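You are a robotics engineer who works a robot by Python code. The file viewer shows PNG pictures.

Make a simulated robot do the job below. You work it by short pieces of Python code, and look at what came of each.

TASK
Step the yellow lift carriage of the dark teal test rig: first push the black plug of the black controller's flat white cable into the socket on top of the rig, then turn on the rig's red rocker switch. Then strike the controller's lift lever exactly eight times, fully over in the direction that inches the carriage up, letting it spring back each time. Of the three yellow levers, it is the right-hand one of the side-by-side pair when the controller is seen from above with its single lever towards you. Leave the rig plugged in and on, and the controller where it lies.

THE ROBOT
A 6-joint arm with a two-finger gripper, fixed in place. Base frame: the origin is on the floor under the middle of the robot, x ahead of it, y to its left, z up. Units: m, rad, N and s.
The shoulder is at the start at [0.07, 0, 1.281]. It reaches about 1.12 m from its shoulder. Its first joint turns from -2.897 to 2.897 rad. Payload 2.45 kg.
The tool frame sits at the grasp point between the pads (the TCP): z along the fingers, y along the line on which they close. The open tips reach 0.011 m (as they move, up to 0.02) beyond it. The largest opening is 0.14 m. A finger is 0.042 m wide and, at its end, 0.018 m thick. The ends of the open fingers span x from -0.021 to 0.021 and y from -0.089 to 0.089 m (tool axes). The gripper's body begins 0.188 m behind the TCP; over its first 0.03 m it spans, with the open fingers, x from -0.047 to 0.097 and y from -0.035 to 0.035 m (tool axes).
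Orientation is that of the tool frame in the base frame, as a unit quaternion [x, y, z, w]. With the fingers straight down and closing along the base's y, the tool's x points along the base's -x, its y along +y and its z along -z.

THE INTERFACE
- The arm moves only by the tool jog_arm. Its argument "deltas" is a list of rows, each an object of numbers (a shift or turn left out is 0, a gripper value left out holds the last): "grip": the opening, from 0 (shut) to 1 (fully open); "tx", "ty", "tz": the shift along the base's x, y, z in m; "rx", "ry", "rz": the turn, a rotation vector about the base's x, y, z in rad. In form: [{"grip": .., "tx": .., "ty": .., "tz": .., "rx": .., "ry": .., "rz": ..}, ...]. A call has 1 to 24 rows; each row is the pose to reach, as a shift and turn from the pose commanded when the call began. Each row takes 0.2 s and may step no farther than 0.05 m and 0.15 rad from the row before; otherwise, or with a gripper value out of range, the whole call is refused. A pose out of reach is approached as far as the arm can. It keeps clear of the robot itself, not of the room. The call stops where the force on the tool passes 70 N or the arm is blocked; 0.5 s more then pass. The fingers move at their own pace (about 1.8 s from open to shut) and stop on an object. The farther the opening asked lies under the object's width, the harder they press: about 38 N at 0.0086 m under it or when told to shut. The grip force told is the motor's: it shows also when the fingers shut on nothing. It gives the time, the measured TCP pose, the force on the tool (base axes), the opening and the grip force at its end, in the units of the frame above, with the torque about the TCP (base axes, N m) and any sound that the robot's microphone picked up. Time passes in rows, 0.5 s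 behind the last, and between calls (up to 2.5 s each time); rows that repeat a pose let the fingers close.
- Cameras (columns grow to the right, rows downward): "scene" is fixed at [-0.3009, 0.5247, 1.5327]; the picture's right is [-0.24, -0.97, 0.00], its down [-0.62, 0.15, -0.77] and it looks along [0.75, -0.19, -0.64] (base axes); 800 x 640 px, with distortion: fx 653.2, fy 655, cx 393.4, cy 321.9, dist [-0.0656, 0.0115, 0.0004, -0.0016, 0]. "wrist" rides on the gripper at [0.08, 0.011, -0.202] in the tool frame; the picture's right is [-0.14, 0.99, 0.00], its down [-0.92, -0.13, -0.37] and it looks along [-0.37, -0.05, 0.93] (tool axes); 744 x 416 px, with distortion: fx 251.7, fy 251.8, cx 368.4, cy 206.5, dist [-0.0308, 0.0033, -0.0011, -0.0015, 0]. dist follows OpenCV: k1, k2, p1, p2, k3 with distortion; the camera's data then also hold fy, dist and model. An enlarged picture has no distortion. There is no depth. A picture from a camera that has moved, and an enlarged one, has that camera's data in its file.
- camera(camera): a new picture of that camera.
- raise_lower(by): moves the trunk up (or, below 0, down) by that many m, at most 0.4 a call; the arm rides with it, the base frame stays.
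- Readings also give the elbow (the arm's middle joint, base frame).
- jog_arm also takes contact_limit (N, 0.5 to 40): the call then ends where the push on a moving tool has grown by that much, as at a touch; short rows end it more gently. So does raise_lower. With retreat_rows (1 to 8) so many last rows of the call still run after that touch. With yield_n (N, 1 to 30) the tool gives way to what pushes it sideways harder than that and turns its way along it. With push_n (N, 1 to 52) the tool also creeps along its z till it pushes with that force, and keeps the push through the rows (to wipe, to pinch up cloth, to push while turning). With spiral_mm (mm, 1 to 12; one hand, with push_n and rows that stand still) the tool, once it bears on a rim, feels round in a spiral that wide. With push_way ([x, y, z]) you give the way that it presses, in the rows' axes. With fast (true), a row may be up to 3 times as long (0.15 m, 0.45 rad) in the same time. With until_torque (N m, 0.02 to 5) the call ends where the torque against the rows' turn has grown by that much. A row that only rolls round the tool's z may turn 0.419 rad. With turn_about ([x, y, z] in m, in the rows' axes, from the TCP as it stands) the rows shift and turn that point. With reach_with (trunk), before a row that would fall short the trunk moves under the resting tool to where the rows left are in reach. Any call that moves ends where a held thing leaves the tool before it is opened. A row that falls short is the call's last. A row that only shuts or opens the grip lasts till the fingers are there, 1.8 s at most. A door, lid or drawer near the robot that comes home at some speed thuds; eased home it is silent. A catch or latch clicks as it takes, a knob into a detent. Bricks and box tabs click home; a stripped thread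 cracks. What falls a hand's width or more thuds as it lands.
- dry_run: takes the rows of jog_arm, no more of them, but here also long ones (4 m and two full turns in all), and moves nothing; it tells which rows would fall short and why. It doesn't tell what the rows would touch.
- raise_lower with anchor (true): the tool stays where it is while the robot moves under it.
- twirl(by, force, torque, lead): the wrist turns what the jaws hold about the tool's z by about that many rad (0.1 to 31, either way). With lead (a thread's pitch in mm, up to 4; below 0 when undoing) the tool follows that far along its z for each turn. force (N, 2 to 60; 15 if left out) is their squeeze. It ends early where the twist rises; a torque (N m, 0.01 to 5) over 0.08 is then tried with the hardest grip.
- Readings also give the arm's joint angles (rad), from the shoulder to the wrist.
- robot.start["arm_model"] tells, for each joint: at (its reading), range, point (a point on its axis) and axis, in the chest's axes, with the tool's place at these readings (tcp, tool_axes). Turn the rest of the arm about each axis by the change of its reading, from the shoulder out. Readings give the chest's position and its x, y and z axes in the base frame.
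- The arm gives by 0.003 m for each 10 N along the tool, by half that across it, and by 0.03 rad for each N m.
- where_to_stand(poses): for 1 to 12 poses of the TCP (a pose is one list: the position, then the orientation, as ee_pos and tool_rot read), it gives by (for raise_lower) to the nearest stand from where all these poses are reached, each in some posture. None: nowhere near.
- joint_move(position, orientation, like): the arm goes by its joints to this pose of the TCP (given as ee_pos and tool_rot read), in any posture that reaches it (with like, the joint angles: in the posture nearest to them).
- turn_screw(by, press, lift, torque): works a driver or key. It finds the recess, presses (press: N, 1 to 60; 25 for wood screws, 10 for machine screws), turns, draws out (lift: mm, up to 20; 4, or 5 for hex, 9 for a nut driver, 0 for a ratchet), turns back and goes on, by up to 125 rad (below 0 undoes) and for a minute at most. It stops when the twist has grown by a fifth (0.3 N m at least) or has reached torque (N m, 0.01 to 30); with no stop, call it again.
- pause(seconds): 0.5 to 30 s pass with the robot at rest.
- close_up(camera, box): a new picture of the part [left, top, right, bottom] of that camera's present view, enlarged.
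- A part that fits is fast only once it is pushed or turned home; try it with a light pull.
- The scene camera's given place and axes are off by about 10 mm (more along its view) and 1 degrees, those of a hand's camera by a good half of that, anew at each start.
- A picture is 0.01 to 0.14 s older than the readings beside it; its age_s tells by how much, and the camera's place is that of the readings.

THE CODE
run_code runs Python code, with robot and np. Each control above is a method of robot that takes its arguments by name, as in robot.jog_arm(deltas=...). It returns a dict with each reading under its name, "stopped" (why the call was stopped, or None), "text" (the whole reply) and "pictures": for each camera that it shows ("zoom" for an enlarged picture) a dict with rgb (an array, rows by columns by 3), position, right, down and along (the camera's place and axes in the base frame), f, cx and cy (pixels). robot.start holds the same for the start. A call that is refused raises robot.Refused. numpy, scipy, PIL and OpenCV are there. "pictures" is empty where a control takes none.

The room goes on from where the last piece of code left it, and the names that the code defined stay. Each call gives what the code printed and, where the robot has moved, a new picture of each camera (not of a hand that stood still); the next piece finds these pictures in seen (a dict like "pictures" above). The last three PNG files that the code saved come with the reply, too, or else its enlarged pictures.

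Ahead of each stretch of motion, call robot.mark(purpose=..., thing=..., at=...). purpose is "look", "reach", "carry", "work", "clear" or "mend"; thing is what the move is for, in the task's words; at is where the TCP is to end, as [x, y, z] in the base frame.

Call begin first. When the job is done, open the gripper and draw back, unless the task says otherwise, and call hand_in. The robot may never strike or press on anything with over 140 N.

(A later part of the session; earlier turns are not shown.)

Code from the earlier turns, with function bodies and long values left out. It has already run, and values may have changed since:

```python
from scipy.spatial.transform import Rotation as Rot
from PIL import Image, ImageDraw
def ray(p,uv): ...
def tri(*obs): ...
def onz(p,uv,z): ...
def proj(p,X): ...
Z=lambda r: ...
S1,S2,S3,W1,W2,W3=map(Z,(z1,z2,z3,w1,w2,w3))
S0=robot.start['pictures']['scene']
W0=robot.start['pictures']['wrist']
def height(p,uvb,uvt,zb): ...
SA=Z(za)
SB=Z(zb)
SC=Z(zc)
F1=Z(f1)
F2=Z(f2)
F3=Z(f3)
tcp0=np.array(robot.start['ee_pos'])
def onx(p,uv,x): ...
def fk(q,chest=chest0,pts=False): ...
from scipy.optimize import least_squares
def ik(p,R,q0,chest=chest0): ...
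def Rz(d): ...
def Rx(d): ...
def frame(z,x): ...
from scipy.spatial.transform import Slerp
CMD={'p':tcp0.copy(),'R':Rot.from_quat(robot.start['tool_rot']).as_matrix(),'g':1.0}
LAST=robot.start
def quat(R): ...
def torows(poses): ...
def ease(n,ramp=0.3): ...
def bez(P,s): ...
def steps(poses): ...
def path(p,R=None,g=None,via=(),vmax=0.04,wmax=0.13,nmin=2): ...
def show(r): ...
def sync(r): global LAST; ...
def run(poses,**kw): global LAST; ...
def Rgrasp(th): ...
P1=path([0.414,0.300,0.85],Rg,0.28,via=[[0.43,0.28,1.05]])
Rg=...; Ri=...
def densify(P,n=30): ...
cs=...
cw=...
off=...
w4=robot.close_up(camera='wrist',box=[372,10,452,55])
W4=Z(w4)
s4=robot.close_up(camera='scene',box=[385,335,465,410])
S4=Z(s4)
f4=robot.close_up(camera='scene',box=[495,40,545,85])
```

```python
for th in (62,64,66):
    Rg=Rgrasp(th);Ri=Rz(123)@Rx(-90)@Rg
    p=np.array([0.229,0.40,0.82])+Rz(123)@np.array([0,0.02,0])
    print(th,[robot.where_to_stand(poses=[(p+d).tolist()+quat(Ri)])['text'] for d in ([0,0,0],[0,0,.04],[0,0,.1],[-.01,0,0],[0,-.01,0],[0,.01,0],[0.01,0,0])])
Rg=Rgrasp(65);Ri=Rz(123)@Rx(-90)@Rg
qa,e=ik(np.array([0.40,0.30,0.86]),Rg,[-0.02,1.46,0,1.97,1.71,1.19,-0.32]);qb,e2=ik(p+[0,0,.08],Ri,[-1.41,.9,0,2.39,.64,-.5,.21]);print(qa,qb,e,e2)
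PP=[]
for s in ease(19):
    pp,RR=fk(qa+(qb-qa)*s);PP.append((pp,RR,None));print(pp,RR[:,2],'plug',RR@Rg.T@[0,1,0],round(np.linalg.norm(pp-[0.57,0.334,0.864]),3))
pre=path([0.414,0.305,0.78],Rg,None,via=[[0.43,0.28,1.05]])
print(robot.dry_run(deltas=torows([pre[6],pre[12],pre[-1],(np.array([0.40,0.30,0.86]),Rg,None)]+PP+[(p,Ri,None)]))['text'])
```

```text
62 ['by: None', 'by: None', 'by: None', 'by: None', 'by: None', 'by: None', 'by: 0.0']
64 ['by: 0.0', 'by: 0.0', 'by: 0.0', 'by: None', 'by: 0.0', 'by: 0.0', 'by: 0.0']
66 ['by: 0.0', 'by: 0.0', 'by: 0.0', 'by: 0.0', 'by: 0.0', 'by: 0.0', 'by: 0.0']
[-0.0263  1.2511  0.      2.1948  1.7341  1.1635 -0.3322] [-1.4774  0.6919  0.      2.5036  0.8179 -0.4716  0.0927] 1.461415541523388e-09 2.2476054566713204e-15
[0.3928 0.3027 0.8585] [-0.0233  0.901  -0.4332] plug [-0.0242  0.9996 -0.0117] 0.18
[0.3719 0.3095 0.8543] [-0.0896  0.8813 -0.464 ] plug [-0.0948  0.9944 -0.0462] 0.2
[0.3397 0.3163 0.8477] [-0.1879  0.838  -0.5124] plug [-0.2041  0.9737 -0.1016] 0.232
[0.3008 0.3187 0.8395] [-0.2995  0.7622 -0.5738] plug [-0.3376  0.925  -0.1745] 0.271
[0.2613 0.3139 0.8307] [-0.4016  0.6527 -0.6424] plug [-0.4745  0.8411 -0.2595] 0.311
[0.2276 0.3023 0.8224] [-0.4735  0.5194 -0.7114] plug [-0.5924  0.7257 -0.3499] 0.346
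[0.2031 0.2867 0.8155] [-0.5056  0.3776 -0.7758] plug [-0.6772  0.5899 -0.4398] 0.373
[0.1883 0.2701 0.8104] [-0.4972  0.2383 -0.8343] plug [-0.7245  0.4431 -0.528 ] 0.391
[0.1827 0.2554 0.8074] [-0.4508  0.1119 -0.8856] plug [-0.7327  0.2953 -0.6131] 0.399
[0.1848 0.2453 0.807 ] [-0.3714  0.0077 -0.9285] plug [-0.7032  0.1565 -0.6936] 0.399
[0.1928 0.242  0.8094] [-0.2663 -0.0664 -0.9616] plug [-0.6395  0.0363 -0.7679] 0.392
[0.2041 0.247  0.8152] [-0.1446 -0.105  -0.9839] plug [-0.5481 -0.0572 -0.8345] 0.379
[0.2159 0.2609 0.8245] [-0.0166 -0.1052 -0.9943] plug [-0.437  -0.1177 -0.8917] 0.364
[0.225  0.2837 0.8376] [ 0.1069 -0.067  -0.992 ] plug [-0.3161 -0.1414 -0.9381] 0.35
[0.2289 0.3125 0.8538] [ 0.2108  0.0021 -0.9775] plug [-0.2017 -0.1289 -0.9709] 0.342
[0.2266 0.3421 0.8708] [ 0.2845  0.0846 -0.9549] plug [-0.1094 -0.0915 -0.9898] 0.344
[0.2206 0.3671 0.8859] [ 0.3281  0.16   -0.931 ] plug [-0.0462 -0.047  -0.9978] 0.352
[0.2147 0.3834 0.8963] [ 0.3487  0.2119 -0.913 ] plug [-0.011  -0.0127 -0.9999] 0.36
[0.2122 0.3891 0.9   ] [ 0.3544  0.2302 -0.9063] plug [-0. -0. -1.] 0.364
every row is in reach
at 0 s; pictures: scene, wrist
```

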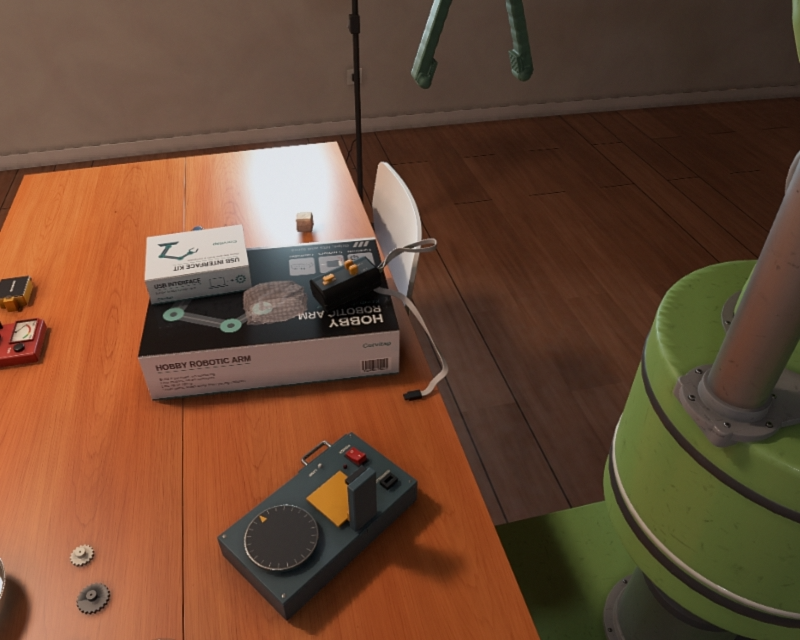

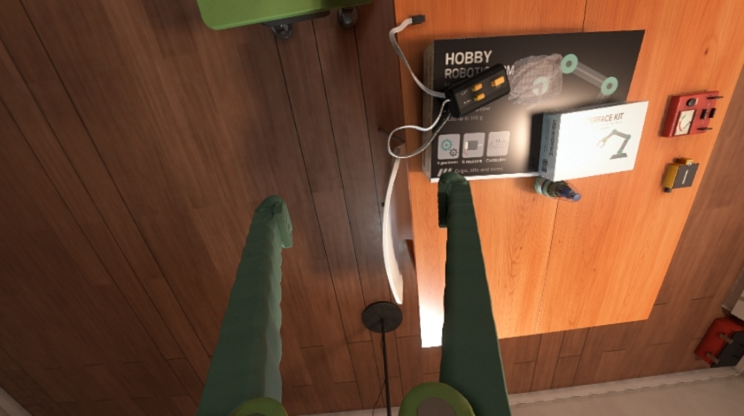

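```python
Rg=Rgrasp(67)
robot.mark(purpose='reach',thing='black plug of the flat white cable',at=[0.414,0.305,0.78])
P1=path([0.413,0.305,0.85],Rg,0.24,via=[[0.42,0.29,1.05]]);print(len(P1),steps(P1))
r=run(P1)
A_=Z(robot.close_up(camera='scene',box=[370,310,500,414]))
wp=robot.camera(camera='wrist')['pictures']['wrist']
def zoomat(cam,X,w,p=None):
    p=p or robot.camera(camera=cam)['pictures'][cam]
    H,W=p['rgb'].shape[:2];u,v=proj(p,X);h=w*H/W
    l=min(max(0,u-w/2),W-w);t=min(max(0,v-h/2),H-h)
    return Z(robot.close_up(camera=cam,box=[int(l),int(t),int(l+w),int(t+h)]))
B_=zoomat('wrist',[0.414,0.31,0.76],110,wp)
C_=zoomat('wrist',CMD['p'],150,wp)
```

```text
19 (np.float64(0.03360358489743295), 0.12635324603666154)
{'stopped': None, 'time_s': 4.3, 'ee_pos': [0.4135, 0.3049, 0.8487], 'tool_rot': [0.589, 0.59, 0.391, -0.389], 'ft_force': [0.3, -0.4, 0.6], 'ft_torque': [0.01, -0.02, -0.01], 'gripper_width': 0.0335, 'finger_force': 0.1, 'joint angles': [-0.03, 1.297, 0.0, 2.128, 1.719, 1.194, -0.309], 'chest position': [0.0395, 0.0013, 1.2809]}
   >> ["joints allow a turn about the tool's z of: [3.316, -2.618]"]
at 4 s; pictures: scene, wrist, 088_zoom.png, 090_zoom.png, 091_zoom.png
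```

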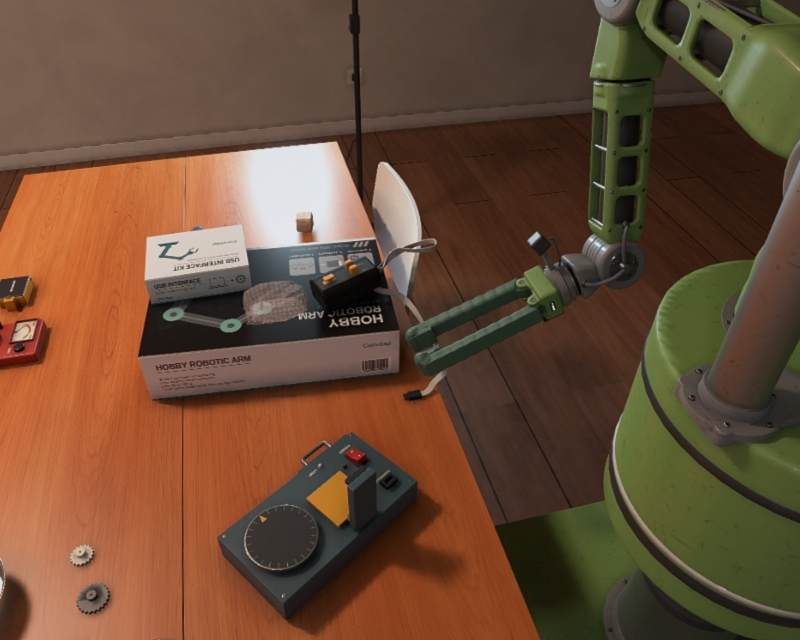

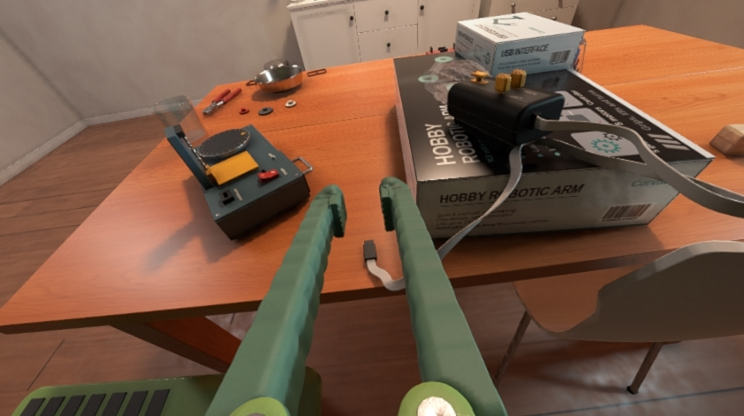

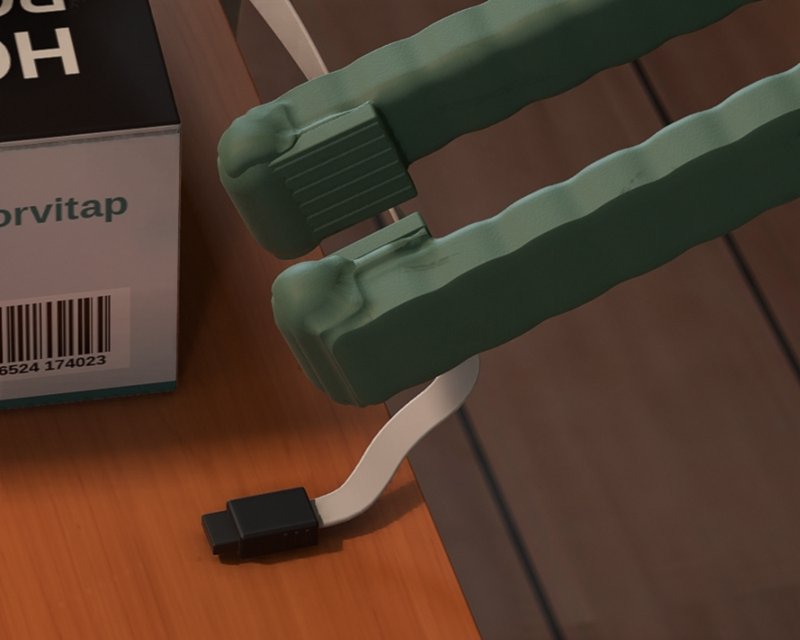

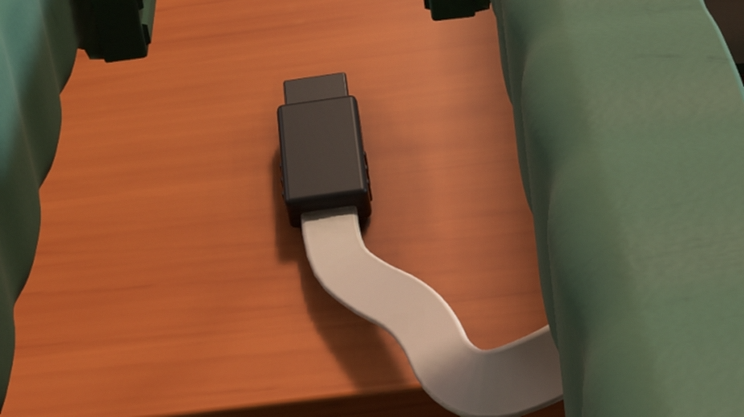

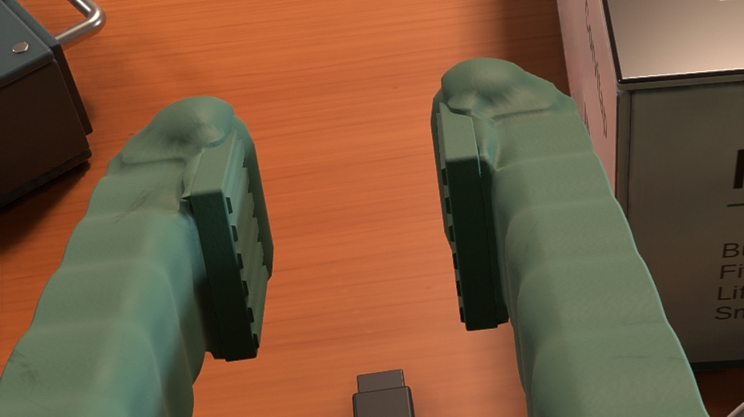

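```python
R1=dict(LAST)
D_=Z(robot.close_up(camera='wrist',box=[90,85,370,242]))
E_=Z(robot.close_up(camera='wrist',box=[195,150,320,220]))
G_=Z(robot.close_up(camera='wrist',box=[430,60,600,155]))
```

```text
at 4 s; pictures: 093_zoom.png, 094_zoom.png, 095_zoom.png
```

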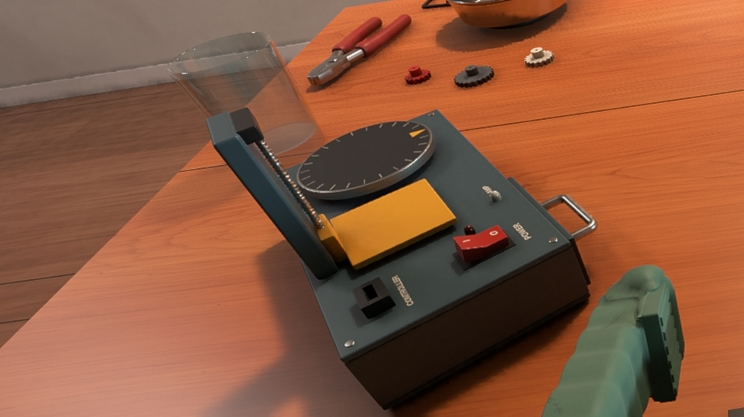

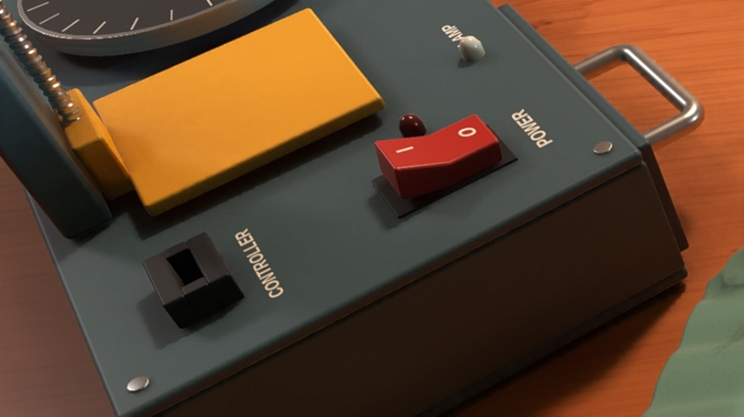

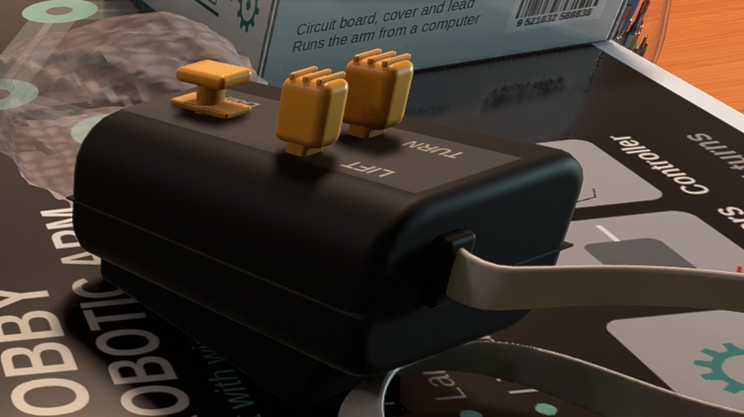

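```python
def Tof(r): return (np.array(r['ee_pos']),Rot.from_quat(r['tool_rot']).as_matrix())
def camR(p): return np.c_[p['right'],p['down'],p['along']]
T0=Tof(robot.start);T1=Tof(R1)
for T,p in ((T0,W0),(T1,wp)): print(T[1].T@(p['position']-T[0]),Rot.from_matrix(T[1].T@camR(p)).as_rotvec())
CAL={'s':np.zeros(6),'w':np.zeros(6)}
def isscene(p): return np.allclose(p['position'],S0['position'])
def cal(p,C=None):
    C=C or CAL;c=C['s' if isscene(p) else 'w'];R=Rot.from_matrix(camR(p)).as_matrix();R2=R@Rot.from_rotvec(c[3:]).as_matrix()
    q=dict(p);q['position']=p['position']+R@c[:3];q['right'],q['down'],q['along']=R2.T;return q
OBS=dict(boxtop=[(S2,(556,588)),(W4,(568,273)),(C_,(618,80))],boxbot=[(S4,(176,327)),(W4,(471,377))],
 tf=[(SC,(239,319)),(W4,(489,106)),(B_,(346,72))],tn=[(SC,(262,390)),(W4,(486,47)),(B_,(283,80))],
 b1=[(SC,(294,287)),(W4,(461,113)),(B_,(356,96))],b2=[(SC,(459,257)),(W4,(373,133)),(B_,(367,190))],
 b3=[(SC,(492,337)),(W4,(369,60)),(B_,(286,200))],b4=[(SC,(328,370)),(W4,(457,44)),(B_,(278,106))],
 sc1=[(SB,(671,453)),(E_,(138,383))],sc2=[(SB,(142,55)),(E_,(602,147))],sc3=[(SA,(129,350)),(D_,(432,114))],
 I=[(SB,(218,228)),(E_,(404,150))],O=[(SB,(150,189)),(E_,(467,132))],
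 car1=[(SA,(478,152)),(E_,(383,101))],car2=[(SA,(377,234)),(E_,(309,8))],
 sa=[(SB,(467,506)),(E_,(143,262))],sb=[(SB,(395,453)),(E_,(207,232))],sc=[(SB,(489,371)),(E_,(230,273))],sd=[(SB,(559,424)),(E_,(163,305))],
 g1=[(S0,(81,552)),(D_,(537,50))],g2=[(S0,(92,594)),(D_,(472,69))],
 lift=[(S2,(312,247)),(W2,(368,191)),(G_,(314,77))],turn=[(S2,(286,221)),(W2,(381,247)),(G_,(380,58))],lamp=[(S2,(181,303)),(W2,(500,153)),(G_,(213,68))])
PAD=[(T0,[(F1,(576,300),-1,-1),(F1,(617,337),1,-1),(F1,(199,366),1,1),(F2,(193,256),-1,-1),(F2,(167,137),1,-1),(F2,(580,207),-1,1)]),
     (T1,[(A_,(377,117),1,1),(A_,(417,197),-1,1),(A_,(419,213),1,-1),(C_,(222,190),1,-1),(C_,(255,358),-1,-1),(C_,(447,160),1,1),(C_,(467,331),-1,1)])]
def BA(verbose=True):
    names=list(OBS);X0=np.array([tri(*[(cal(p),uv) for p,uv in OBS[n]])[0] for n in names])
    x0=np.r_[CAL['s'],CAL['w'],0.018,np.tile([0.03,-0.02],len(PAD)),X0.ravel()];k=13+2*len(PAD)
    def sig(p): return max(1.0,p['f']*(0.0007 if isscene(p) else 0.0015))
    def f(x,lab=None):
        C={'s':x[:6],'w':x[6:12]};X=dict(zip(names,x[k:].reshape(-1,3)));cache={}
        def cc(p):
            if id(p) not in cache: cache[id(p)]=cal(p,C)
            return cache[id(p)]
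        r=[x[:3]/[.01,.01,.02],x[3:6]/.017,x[6:9]/.006,x[9:12]/.01]
        for n in names:
            for p,uv in OBS[n]:
                r.append((proj(cc(p),X[n])-uv)/sig(p))
                if lab is not None: lab.append((n,uv,r[-1]))
        for i,(T,o) in enumerate(PAD):
            for p,uv,sx,sy in o:
                r.append((proj(cc(p),T[0]+T[1]@[sx*x[12],sy*x[13+2*i],x[14+2*i]])-uv)/sig(p))
                if lab is not None: lab.append(('pad%d'%i,uv,r[-1]))
        r.append(np.array([X['sc1'][2]-X['sc2'][2],X['sc3'][2]-X['sc2'][2],*(X['boxtop']-X['boxbot'])[:2]])/.0007)
        return np.concatenate(r)
    s=least_squares(f,x0,x_scale=0.01,loss='soft_l1');x=s.x;CAL['s']=x[:6];CAL['w']=x[6:12]
    lab=[];f(x,lab);print(CAL,'pads',x[12:k],'cost',s.cost);print([(n,uv,e.round(1)) for n,uv,e in lab if np.abs(e).max()>1.5])
    X=dict(zip(names,x[k:].reshape(-1,3)))
    cov=np.linalg.inv(s.jac.T@s.jac);sd=np.sqrt(np.diag(cov))[k:].reshape(-1,3)
    if verbose:
        for n,e in zip(names,sd): print(n,X[n],e)
    return X
X=BA()
```

```text
[ 0.0799  0.0102 -0.2032] [-0.2806 -0.3209  1.6872]
[ 0.0809  0.0115 -0.2019] [-0.2814 -0.3216  1.687 ]
{'s': array([-0.0074,  0.0074, -0.0074,  0.0002,  0.0007, -0.0104]), 'w': array([ 0.004 , -0.0019, -0.016 , -0.0142,  0.005 ,  0.0012])} pads [ 0.0162  0.0632 -0.0321  0.0187 -0.0249] cost 49.00226285103271
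[('lift', (368, 191), array([ 1.5, -0.1])), ('turn', (286, 221), array([1.8, 0.3])), ('turn', (381, 247), array([1.9, 0.1])), ('pad0', (167, 137), array([ 0.7, 27.6])), ('pad0', (580, 207), array([ 5.5, -0.7]))]
boxtop [0.4691 0.3301 0.8489] [0.0004 0.0016 0.001 ]
boxbot [0.47   0.3298 0.7504] [0.001  0.0017 0.0016]
tf [0.416  0.336  0.7559] [0.0006 0.0018 0.0012]
tn [0.404  0.336  0.7556] [0.0006 0.0018 0.0011]
b1 [0.4174 0.3285 0.7582] [0.0006 0.0018 0.0012]
b2 [0.418  0.3075 0.7585] [0.0006 0.0018 0.0012]
b3 [0.4035 0.3073 0.7587] [0.0006 0.0019 0.0012]
b4 [0.403  0.3282 0.7582] [0.0006 0.0018 0.0012]
sc1 [0.216  0.3765 0.7963] [0.0012 0.0024 0.0012]
sc2 [0.3129 0.4412 0.7962] [0.0011 0.002  0.0011]
sc3 [0.1877 0.6289 0.7958] [0.0021 0.0022 0.0014]
I [0.2668 0.4373 0.8063] [0.0012 0.0021 0.0012]
O [0.2796 0.4459 0.803 ] [0.0012 0.002  0.0011]
car1 [0.2513 0.4679 0.8011] [0.0014 0.0021 0.0012]
car2 [0.2167 0.5192 0.8022] [0.0016 0.0022 0.0014]
sa [0.2085 0.4105 0.8035] [0.0013 0.0023 0.0013]
sb [0.2209 0.4191 0.8031] [0.0013 0.0023 0.0012]
sc [0.2325 0.4018 0.8034] [0.0012 0.0023 0.0012]
sd [0.2198 0.3934 0.8038] [0.0012 0.0023 0.0012]
g1 [0.2286 0.8197 0.7603] [0.0029 0.0028 0.0021]
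g2 [0.1642 0.7995 0.7592] [0.0029 0.0028 0.0022]
lift [0.5613 0.3846 0.9185] [0.0006 0.0014 0.0009]
turn [0.5778 0.3892 0.9186] [0.0007 0.0015 0.0009]
lamp [0.5567 0.4277 0.9079] [0.0007 0.0011 0.0008]
at 4 s; pictures: none, as the robot has not moved
```

```python
def crop(p,box,s,name,marks=(),gain=1.0):
    a=np.clip((p['rgb']/255.)**(1/gain)*255,0,255).astype(np.uint8)
    im=Image.fromarray(a).crop(box).resize(((box[2]-box[0])*s,(box[3]-box[1])*s),Image.BICUBIC);d=ImageDraw.Draw(im)
    for x in range((box[0]//20+1)*20,box[2],20): d.line([((x+.5-box[0])*s,0),((x+.5-box[0])*s,6)],fill='cyan');d.text(((x-box[0])*s-8,8),str(x),fill='cyan')
    for y in range((box[1]//20+1)*20,box[3],20): d.line([(0,(y+.5-box[1])*s),(6,(y+.5-box[1])*s)],fill='cyan');d.text((8,(y-box[1])*s-4),str(y),fill='cyan')
    for u,v in marks:
        x=(u+.5-box[0])*s;y=(v+.5-box[1])*s;d.ellipse([x-2,y-2,x+2,y+2],outline='magenta')
    im.save(name)
PAD[0]=(T0,[(F1,(576,300),-1,-1),(F1,(617,337),1,-1),(F1,(199,366),1,1),(F2,(193,256),-1,-1),(F2,(168,166),1,-1)])
X=BA()
crop(F2,(100,110,240,280),4,'a.png',[(193,256),(168,166)],1.5)
crop(F2,(540,50,680,220),4,'b.png',[(580,207)],1.8)
```

```text
{'s': array([-0.0112,  0.0065, -0.0063, -0.0012,  0.0033, -0.0072]), 'w': array([ 0.0038, -0.0018, -0.0144, -0.0115,  0.0054,  0.0052])} pads [ 0.016   0.0634 -0.0307  0.0187 -0.0235] cost 15.11845231112695
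[('lift', (368, 191), array([ 1.6, -0.2])), ('turn', (286, 221), array([1.7, 0.4])), ('turn', (381, 247), array([2. , 0.1]))]
boxtop [0.469  0.3312 0.8483] [0.0004 0.0017 0.0011]
boxbot [0.4697 0.331  0.7501] [0.001  0.0019 0.0016]
tf [0.4157 0.3374 0.7557] [0.0006 0.002  0.0011]
tn [0.4037 0.3376 0.7554] [0.0006 0.0021 0.0011]
b1 [0.4172 0.33   0.758 ] [0.0006 0.002  0.0012]
b2 [0.4176 0.309  0.7582] [0.0006 0.0021 0.0012]
b3 [0.4032 0.3088 0.7585] [0.0006 0.0021 0.0012]
b4 [0.4027 0.3298 0.758 ] [0.0006 0.0021 0.0011]
sc1 [0.2161 0.3787 0.7964] [0.0013 0.0027 0.0012]
sc2 [0.3131 0.4429 0.7964] [0.0012 0.0021 0.0011]
sc3 [0.1887 0.6309 0.7963] [0.0024 0.0022 0.0014]
I [0.2671 0.4392 0.8064] [0.0013 0.0023 0.0011]
O [0.2799 0.4477 0.8031] [0.0013 0.0022 0.0011]
car1 [0.2518 0.4698 0.8013] [0.0015 0.0023 0.0012]
car2 [0.2173 0.5213 0.8026] [0.0019 0.0023 0.0013]
sa [0.2087 0.4127 0.8036] [0.0014 0.0026 0.0012]
sb [0.2212 0.4212 0.8032] [0.0014 0.0025 0.0012]
sc [0.2327 0.4039 0.8036] [0.0013 0.0025 0.0012]
sd [0.22   0.3956 0.8039] [0.0013 0.0026 0.0012]
g1 [0.2302 0.8212 0.7616] [0.0032 0.0026 0.0021]
g2 [0.1658 0.8013 0.7606] [0.0033 0.0026 0.0022]
lift [0.5615 0.3853 0.9177] [0.0006 0.0015 0.0011]
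turn [0.578  0.3898 0.9178] [0.0007 0.0015 0.0011]
lamp [0.557  0.4283 0.9073] [0.0007 0.0012 0.0009]
at 4 s; pictures: a.png, b.png
```

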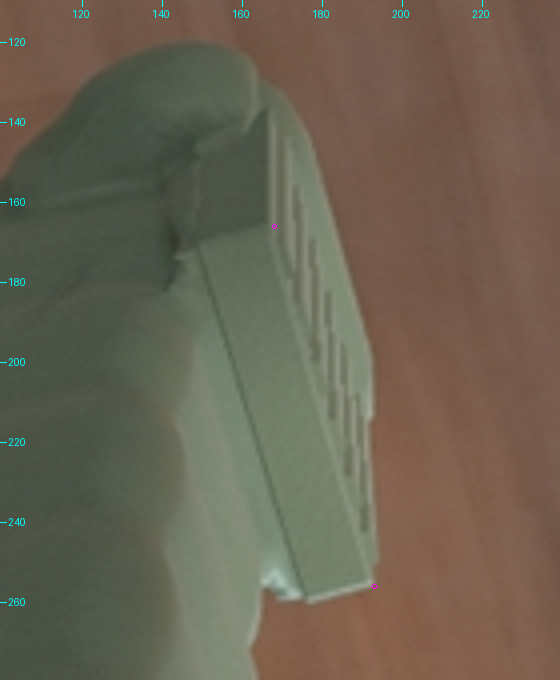

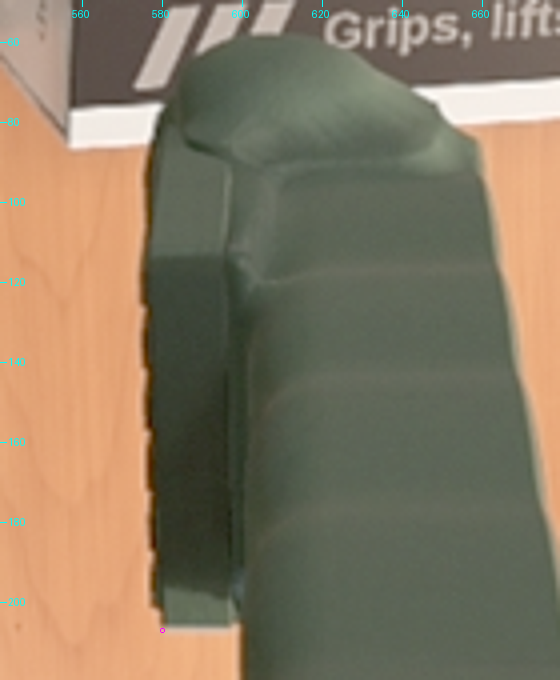

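```python
def intool(p,uv,T,axis,val):
    o,d=ray(cal(p),uv);o=T[1].T@(o-T[0]);d=T[1].T@d;return o+d*(val-o[axis])/d[axis]
for uv in [(270,166),(285,178),(320,243),(377,117),(417,197)]: print('pad',uv,intool(A_,uv,T1,1,0.018))
for uv in [(218,160),(232,122),(260,104),(240,225),(262,252),(288,259),(315,250)]: print('far',uv,intool(A_,uv,T1,1,0.026))
for uv in [(332,338),(358,405),(385,402),(480,355),(600,297),(365,310),(470,260)]: print('near outer',uv,intool(A_,uv,T1,1,-0.040))
def sph(p,C,r):
    q=cal(p);d=C-q['position'];d/=np.linalg.norm(d);a=np.cross(d,[0,0,1]);a/=np.linalg.norm(a);b=np.cross(d,a)
    return [proj(q,C+r*(np.cos(t)*a+np.sin(t)*b)) for t in np.linspace(0,6.28,24)]
def tips(p,T,g,cx=0.012,cz=0.0095,r=0.009):
    return sum([sph(p,T[0]+T[1]@[sx*cx,sy*(g/2+r),cz],r) for sx in(1,-1) for sy in (1,-1)],[])
crop(A_,(190,80,490,420),3,'a.png',tips(A_,T1,0.0335),1.6)
crop(C_,(90,40,620,380),2,'b.png',tips(C_,T1,0.0335),1.4)
```

```text
pad (270, 166) [0.0172 0.018  0.0061]
pad (285, 178) [0.0111 0.018  0.0042]
pad (320, 243) [-0.0155  0.018   0.0044]
pad (377, 117) [ 0.0164  0.018  -0.0238]
pad (417, 197) [-0.0157  0.018  -0.0234]
far (218, 160) [0.0195 0.026  0.0177]
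far (232, 122) [0.0293 0.026  0.0098]
far (260, 104) [0.0307 0.026  0.0013]
far (240, 225) [-0.0048  0.026   0.0211]
far (262, 252) [-0.0172  0.026   0.0196]
far (288, 259) [-0.0237  0.026   0.0145]
far (315, 250) [-0.025   0.026   0.0071]
near outer (332, 338) [ 0.0111 -0.04    0.0085]
near outer (358, 405) [-0.0146 -0.04    0.0111]
near outer (385, 402) [-0.0179 -0.04    0.0048]
near outer (480, 355) [-0.0173 -0.04   -0.0216]
near outer (600, 297) [-0.017  -0.04   -0.0547]
near outer (365, 310) [ 0.015  -0.04   -0.0019]
near outer (470, 260) [ 0.015  -0.04   -0.0302]
at 4 s; pictures: a.png, b.png
```

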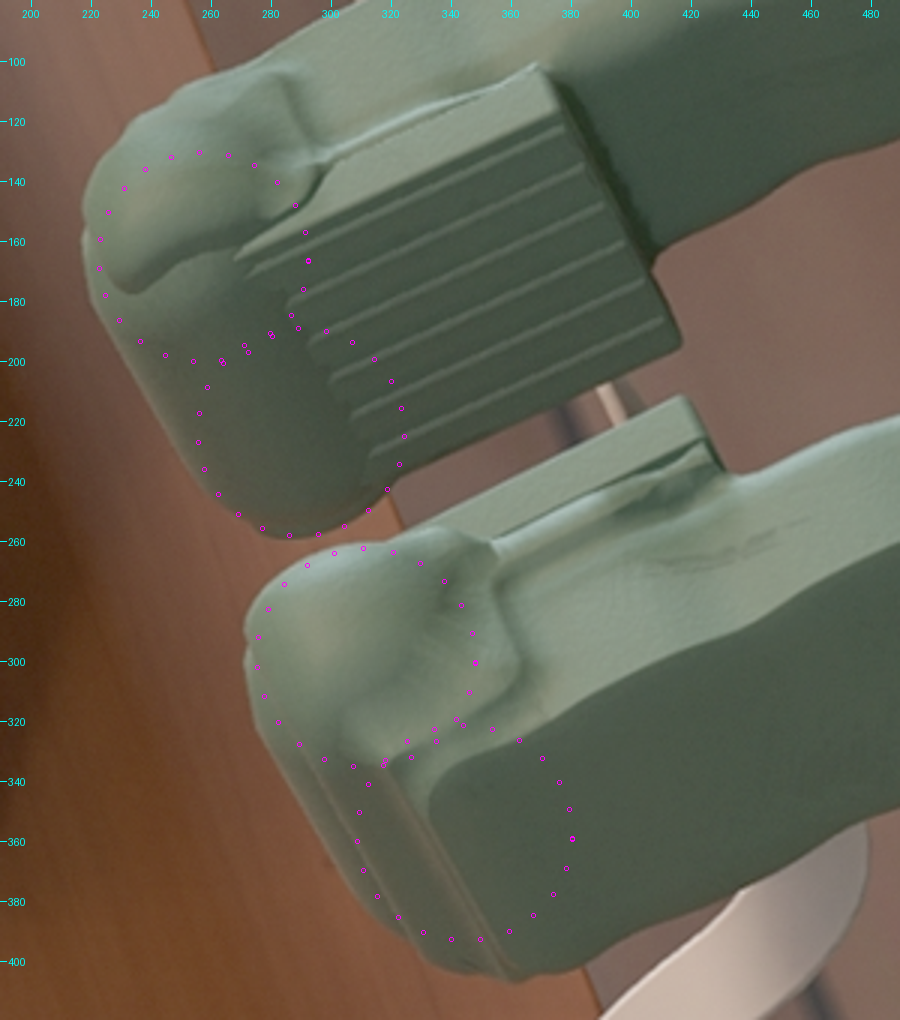

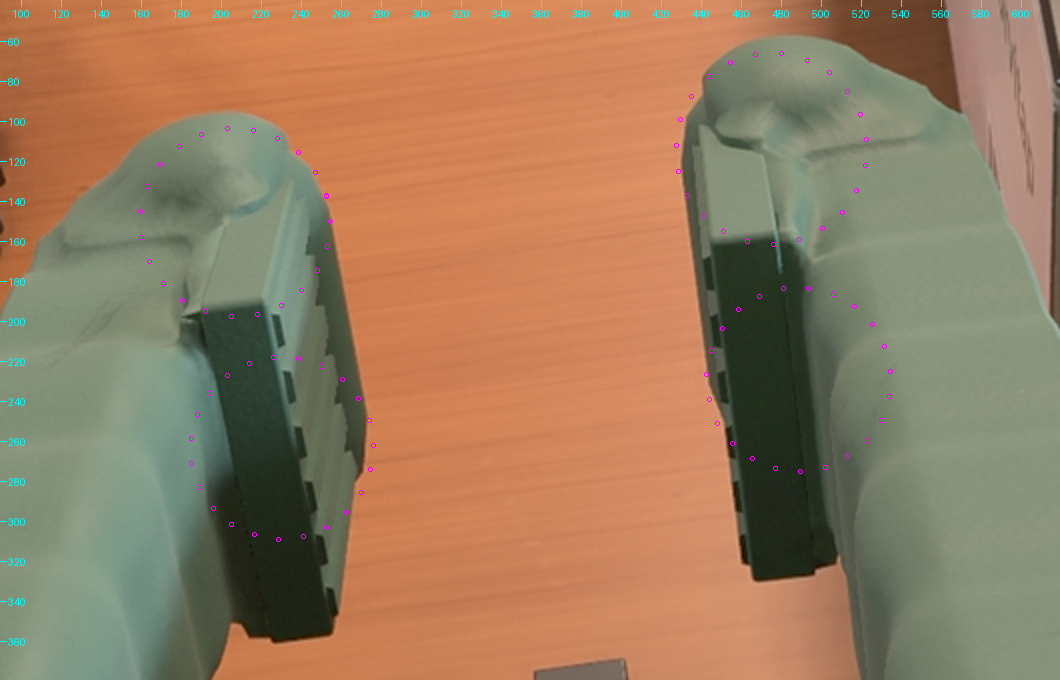

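```python
Rg=Rz(1.0)@Rgrasp(67)
robot.mark(purpose='reach',thing='black plug of the flat white cable',at=[0.410,0.311,0.775])
r=run(path([0.4100,0.311,0.784],Rg,None,vmax=0.014));T2=Tof(r)
A2=zoomat('scene',[0.415,0.295,0.775],110)
wp2=robot.camera(camera='wrist')['pictures']['wrist']
C2=zoomat('wrist',CMD['p']+[0,0,-0.01],150,wp2)
```

```text
{'stopped': None, 'time_s': 5.9, 'ee_pos': [0.4105, 0.3118, 0.7843], 'tool_rot': [0.582, 0.596, 0.388, -0.395], 'ft_force': [0.1, 0.6, 0.4], 'ft_torque': [-0.05, -0.01, 0.03], 'gripper_width': 0.0335, 'finger_force': 0.1, 'joint angles': [-0.047, 1.457, 0.0, 1.976, 1.717, 1.199, -0.316], 'chest position': [0.0394, 0.0013, 1.2809]}
   >> ["joints allow a turn about the tool's z of: [3.316, -2.618]"]
at 6 s; pictures: scene, wrist, 098_zoom.png, 100_zoom.png
```

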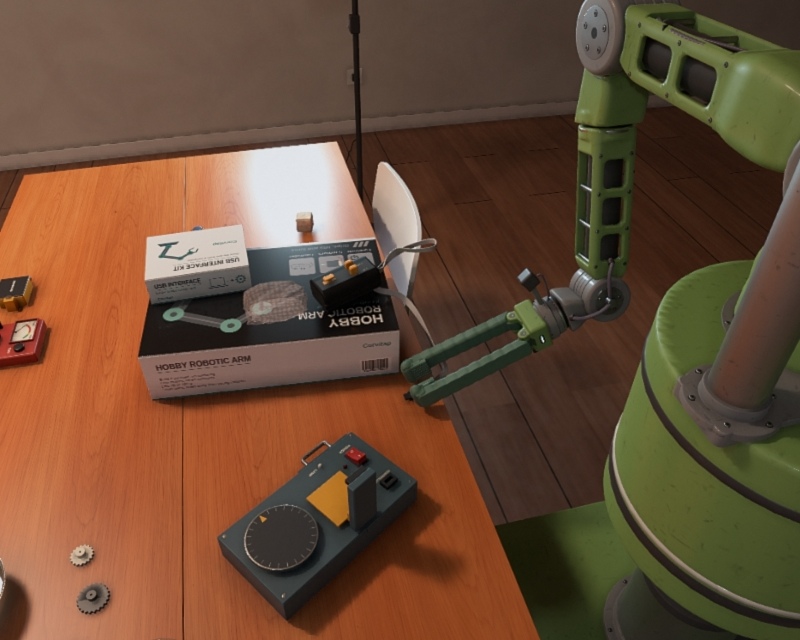

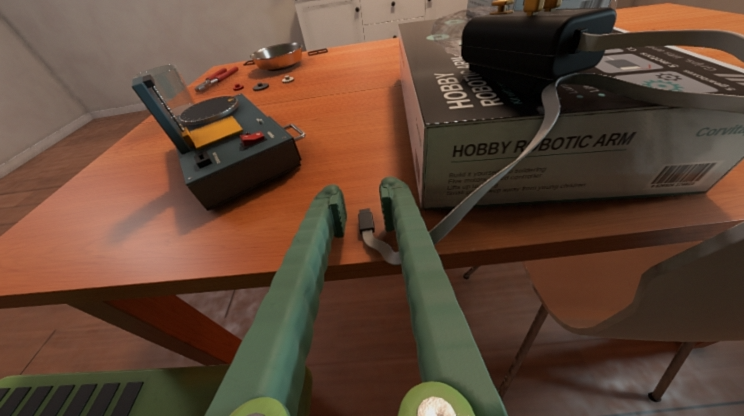

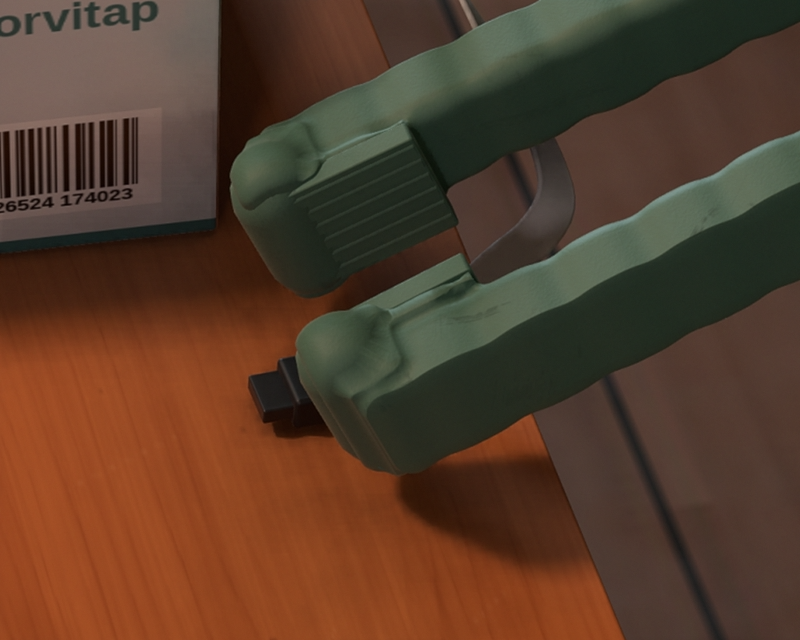

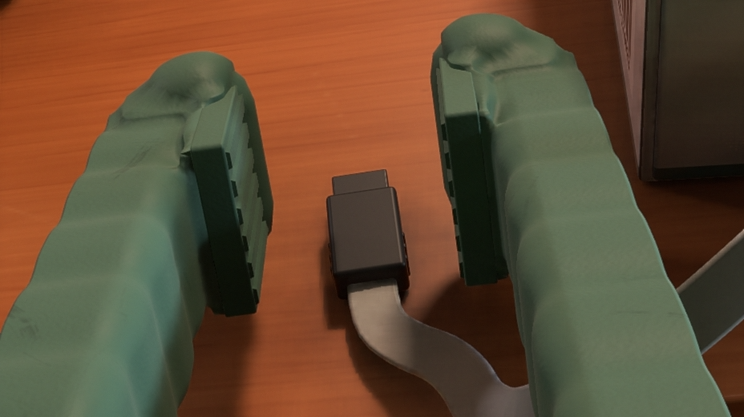

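```python
new=dict(tf=(387,169),tn=(332,177),b1=(396,187),b2=(405,263),b3=(333,273),b4=(327,196))
for n,uv in new.items(): print(n,uv,proj(cal(C2),X[n]),onz(cal(C2),uv,X[n][2]))
print(proj(cal(A2),X['tf']),proj(cal(A2),X['tn']))
for n,uv in new.items(): OBS[n].append((C2,uv))
OBS['boxbot'].append((C2,(643,181)))
PAD.append((T2,[(A2,(416,136),1,1),(A2,(457,222),-1,1),(A2,(462,254),1,-1),(C2,(222,146),1,-1),(C2,(255,313),-1,-1),(C2,(447,115),1,1),(C2,(467,286),-1,1)]))
X=BA()
```

```text
tf (387, 169) [382.61   167.3876] [0.4167 0.3368 0.7557]
tn (332, 177) [328.0225 174.1745] [0.4046 0.3366 0.7554]
b1 (396, 187) [389.4044 183.9034] [0.4185 0.3289 0.758 ]
b2 (405, 263) [396.6895 258.8421] [0.4192 0.3076 0.7582]
b3 (333, 273) [324.7046 266.3855] [0.4048 0.3069 0.7585]
b4 (327, 196) [322.0301 192.3578] [0.4038 0.3285 0.758 ]
[245.9568 377.1597] [258.7296 415.815 ]
{'s': array([-0.0082,  0.0112, -0.0069,  0.0033,  0.0003, -0.0078]), 'w': array([ 0.0015, -0.0032, -0.0148, -0.017 ,  0.0139, -0.0007])} pads [ 0.016   0.0637 -0.0311  0.0187 -0.0232  0.019  -0.0241] cost 37.54230446215172
[('lift', (368, 191), array([ 2.1, -0.3])), ('turn', (381, 247), array([2.4, 0.1])), ('pad2', (222, 146), array([-4.3, -1. ])), ('pad2', (255, 313), array([-4.1, -0.2])), ('pad2', (447, 115), array([-1.9, -0.3])), ('pad2', (467, 286), array([-1.7, -0.1]))]
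boxtop [0.4691 0.3314 0.8485] [0.0004 0.0015 0.0011]
boxbot [0.4712 0.3311 0.7491] [0.0005 0.0016 0.0011]
tf [0.4166 0.3374 0.7549] [0.0004 0.0018 0.001 ]
tn [0.4045 0.3374 0.7544] [0.0004 0.0018 0.001 ]
b1 [0.4182 0.3299 0.757 ] [0.0005 0.0018 0.001 ]
b2 [0.4188 0.3089 0.757 ] [0.0005 0.0018 0.0011]
b3 [0.4043 0.3086 0.757 ] [0.0005 0.0018 0.0011]
b4 [0.4036 0.3296 0.757 ] [0.0004 0.0018 0.001 ]
sc1 [0.2166 0.3781 0.7945] [0.001  0.0023 0.001 ]
sc2 [0.3136 0.4427 0.7945] [0.001  0.0019 0.001 ]
sc3 [0.1894 0.6307 0.7932] [0.0019 0.0021 0.0014]
I [0.2676 0.4387 0.8046] [0.0011 0.002  0.001 ]
O [0.2804 0.4473 0.8014] [0.0011 0.002  0.001 ]
car1 [0.2523 0.4693 0.7992] [0.0012 0.002  0.0011]
car2 [0.218  0.5208 0.7999] [0.0015 0.0021 0.0012]
sa [0.2093 0.4121 0.8015] [0.0012 0.0023 0.0011]
sb [0.2217 0.4207 0.8012] [0.0011 0.0022 0.0011]
sc [0.2332 0.4033 0.8017] [0.0011 0.0022 0.0011]
sd [0.2205 0.395  0.802 ] [0.0011 0.0023 0.0011]
g1 [0.2313 0.8221 0.7566] [0.0026 0.0024 0.0018]
g2 [0.1668 0.802  0.7552] [0.0027 0.0025 0.002 ]
lift [0.5609 0.3858 0.9188] [0.0006 0.0013 0.0009]
turn [0.5775 0.3905 0.919 ] [0.0007 0.0014 0.001 ]
lamp [0.5564 0.4287 0.9081] [0.0007 0.0011 0.0009]
at 6 s; pictures: none, as the robot has not moved
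```

```python
p0=CMD['p'].copy();zs_=[0.781,0.778,0.776,0.775,0.774,0.773,0.772,0.771,0.770]
poses=[(np.r_[p0[:2]+min(1,(i+1)/3)*(np.array([0.4108,0.3097])-p0[:2]),z],Rg,None) for i,z in enumerate(zs_)]
r=run(poses,contact_limit=3);T3=Tof(r)
A3=zoomat('scene',[0.415,0.295,0.775],110,S0)
C3=Z(robot.close_up(camera='wrist',box=[290,175,440,259]))
```

```text
{'stopped': "stopped in row 8: the force on the tool changed by as much as was asked; the commanded pose now lies on the row's line, as far along as the tool got", 'time_s': 8.0, 'ee_pos': [0.4112, 0.3105, 0.7734], 'tool_rot': [0.583, 0.595, 0.388, -0.393], 'ft_force': [0.0, 0.6, 0.6], 'ft_torque': [0.02, 0.01, -0.01], 'gripper_width': 0.0335, 'finger_force': 0.1, 'joint angles': [-0.044, 1.482, 0.0, 1.95, 1.714, 1.196, -0.314], 'chest position': [0.0394, 0.0013, 1.2809]}
   >> ["joints allow a turn about the tool's z of: [3.316, -2.618]", "stopped in row 8: the force on the tool changed by as much as was asked; the commanded pose now lies on the row's line, as far along as the tool got"]
at 8 s; pictures: scene, wrist, 103_zoom.png, 104_zoom.png
```

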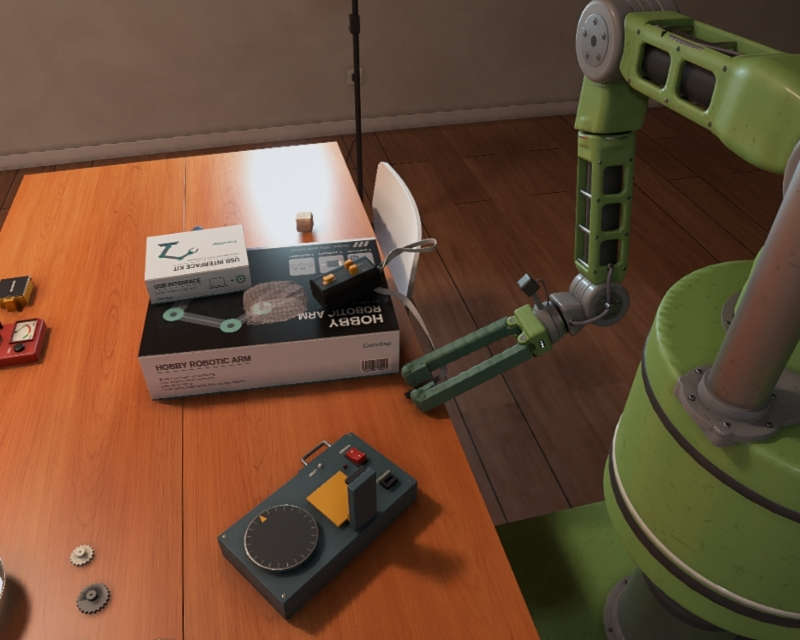

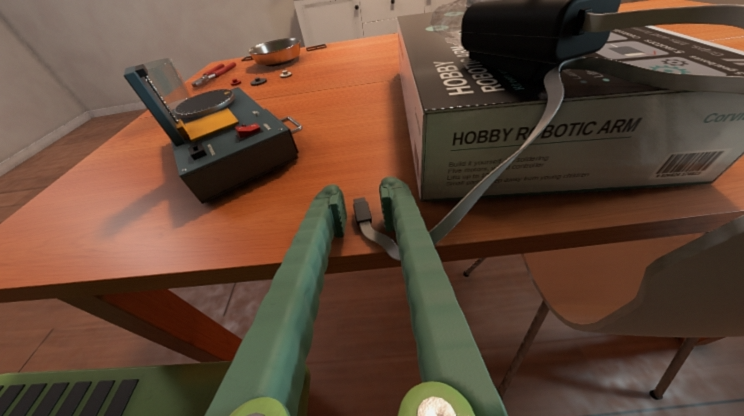

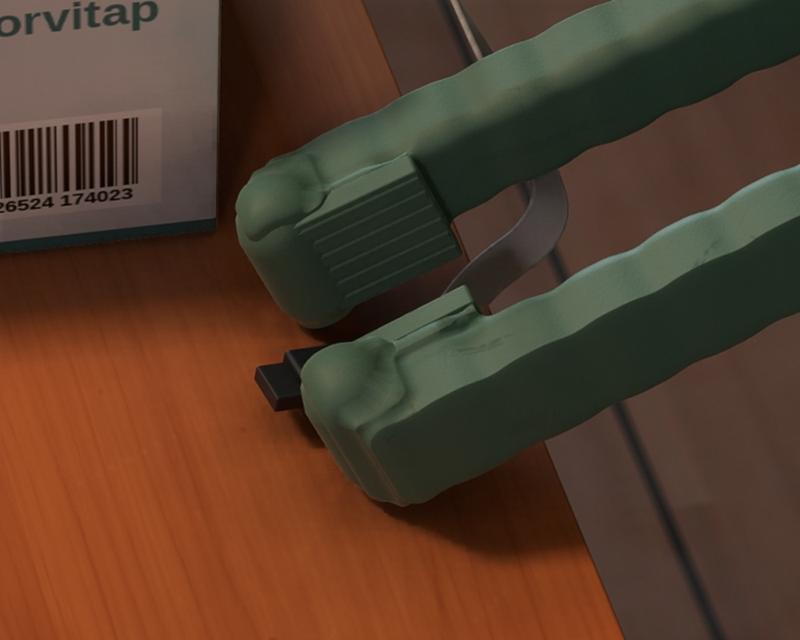

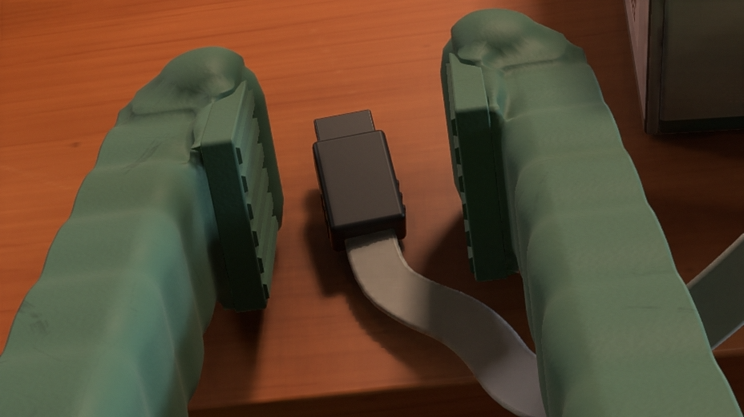

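```python
PM=dict(tf=[.006,.0075,.0019],tn=[-.006,.0075,.0019],b1=[.0073,-.0002,.0042],b2=[.0073,-.0212,.0042],b3=[-.0073,-.0212,.0042],b4=[-.0073,-.0002,.0042],tfb=[.006,.0075,-.0019],tnb=[-.006,.0075,-.0019])
def plugfit(obs,p0,R0=np.eye(3)):
    obs=[(cal(p),n,uv) for p,n,uv in obs]
    def f(x):
        R=R0@Rot.from_rotvec(x[3:]).as_matrix();return np.concatenate([proj(p,x[:3]+R@PM[n])-uv for p,n,uv in obs])
    s=least_squares(f,np.r_[p0,0,0,0],x_scale=[.01]*3+[1]*3);print('res',s.fun.round(1))
    return s.x[:3],R0@Rot.from_rotvec(s.x[3:]).as_matrix()
ow=[(C2,n,uv) for n,uv in new.items()]
for o in (ow,ow+[(A2,'tf',(249,377)),(A2,'tn',(262,414))]):
    p,R=plugfit(o,[.41,.33,.754]);print(p,Rot.from_matrix(R).as_euler('ZXY',degrees=True))
ow=[(C3,n,uv) for n,uv in dict(tf=(370,110),tn=(314,120),b1=(383,130),b2=(403,214),b3=(333,229),b4=(315,143)).items()]
for o in (ow,ow+[(A3,'tf',(256,367)),(A3,'tn',(279,399)),(A3,'b1',(286,352))]):
    p,R=plugfit(o,[.41,.33,.754]);print(p,Rot.from_matrix(R).as_euler('ZXY',degrees=True))
crop(A3,(230,310,370,450),5,'a.png',gain=1.8);crop(C3,(280,90,440,270),4,'b.png',gain=1.8)
```

```text
res [ 0.1  0.2  0.3 -0.3 -0.6 -0.1  0.4  0.1 -0.2 -0.1 -0.1  0.2]
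[0.4111 0.3285 0.7541] [2.4017 0.2206 0.2928]
res [-0.2  0.8  0.2  0.2 -0.9  0.3  0.1  0.  -0.2 -0.2 -0.1  0.6 -1.9 -0.6
  0.5 -0.9]
[0.411  0.3293 0.7531] [2.4537 0.1293 0.4018]
res [-0.3 -0.7  1.  -0.3 -0.5  0.7  0.8  0.2 -0.4 -0.7 -0.6  0.8]
[0.4083 0.3345 0.7535] [ 8.3152 11.3747  2.4497]
res [-1.4  2.2 -1.9  1.5 -0.4  2.4  2.5  1.  -1.4 -0.9 -2.9  1.2 -1.9 -1.4
 -2.8 -1.6 -2.3 -3.9]
[0.4086 0.3282 0.7591] [9.112  8.0176 5.3694]
at 8 s; pictures: a.png, b.png
```

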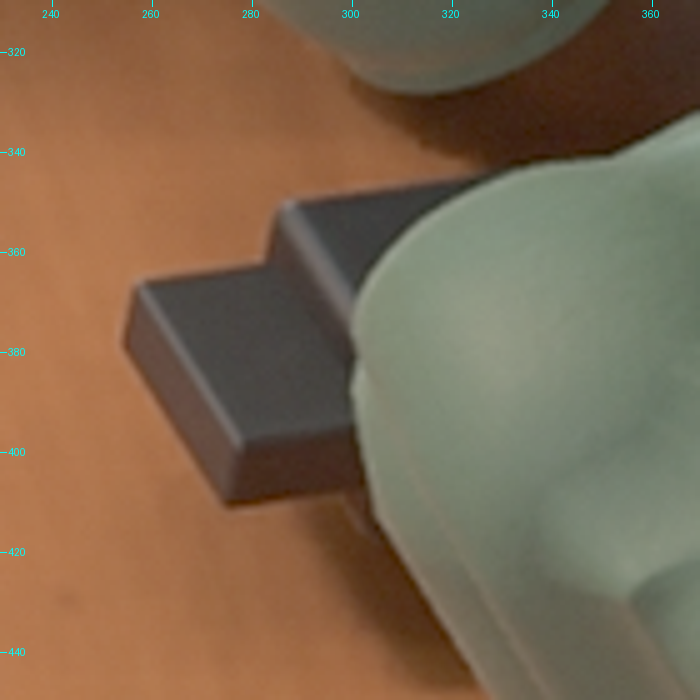

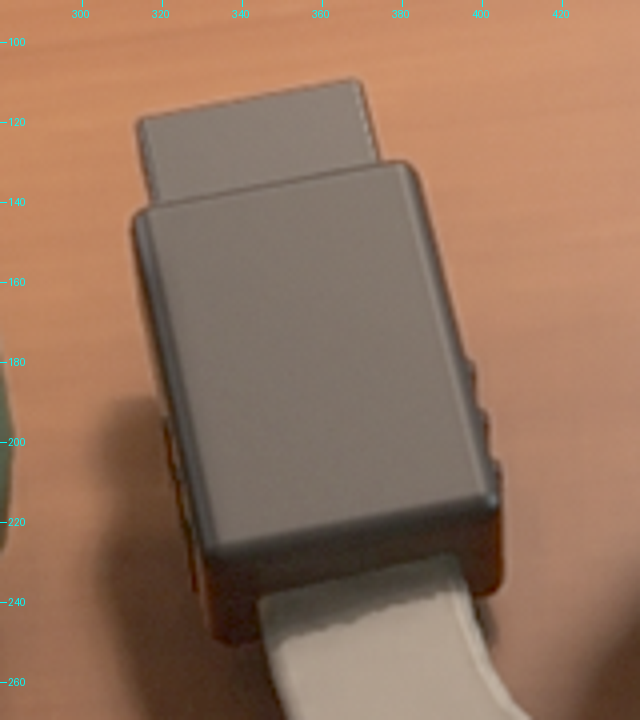

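```python
CMD['p']=np.array([0.4108,0.3097,0.7734]);CMD['R']=Rg
r=run([(CMD['p'].copy(),Rg,0.0185/0.14)]);T4=Tof(r)
A4=zoomat('scene',[0.415,0.295,0.775],110,S0)
C4=Z(robot.close_up(camera='wrist',box=[290,175,440,259]))
for th in (64,65,66,67,68):
    Ri=Rz(123.7)@Rx(-90)@Rgrasp(th)
    p=np.array([0.221,0.408,0.822])+Rz(123.7)@np.array([0,0.02,0])
    print(th,robot.where_to_stand(poses=[p.tolist()+quat(Ri)])['text'],ik(p,Ri,qb)[0])
```

```text
{'stopped': None, 'time_s': 8.8, 'ee_pos': [0.4132, 0.3101, 0.7742], 'tool_rot': [0.583, 0.595, 0.388, -0.394], 'ft_force': [0.2, 0.3, 0.2], 'ft_torque': [0.0, 0.03, -0.01], 'gripper_width': 0.0184, 'finger_force': 0.1, 'joint angles': [-0.044, 1.48, 0.0, 1.948, 1.712, 1.196, -0.311], 'chest position': [0.0394, 0.0013, 1.2809]}
   >> ['mean force: [0.04, -0.21, 0.7]', "joints allow a turn about the tool's z of: [3.316, -2.618]"]
64 by: None [-1.5134  0.9411  0.      2.4121  0.6651 -0.6035  0.2996]
65 by: 0.0 [-1.5009  0.9331  0.      2.4077  0.6581 -0.5785  0.2898]
66 by: 0.0 [-1.4885  0.9254  0.      2.4029  0.6517 -0.5533  0.2799]
67 by: 0.0 [-1.4762  0.9181  0.      2.3977  0.646  -0.5279  0.2697]
68 by: 0.0 [-1.4641  0.9112  0.      2.3921  0.6409 -0.5023  0.2593]
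at 9 s; pictures: scene, wrist, 107_zoom.png, 108_zoom.png
```

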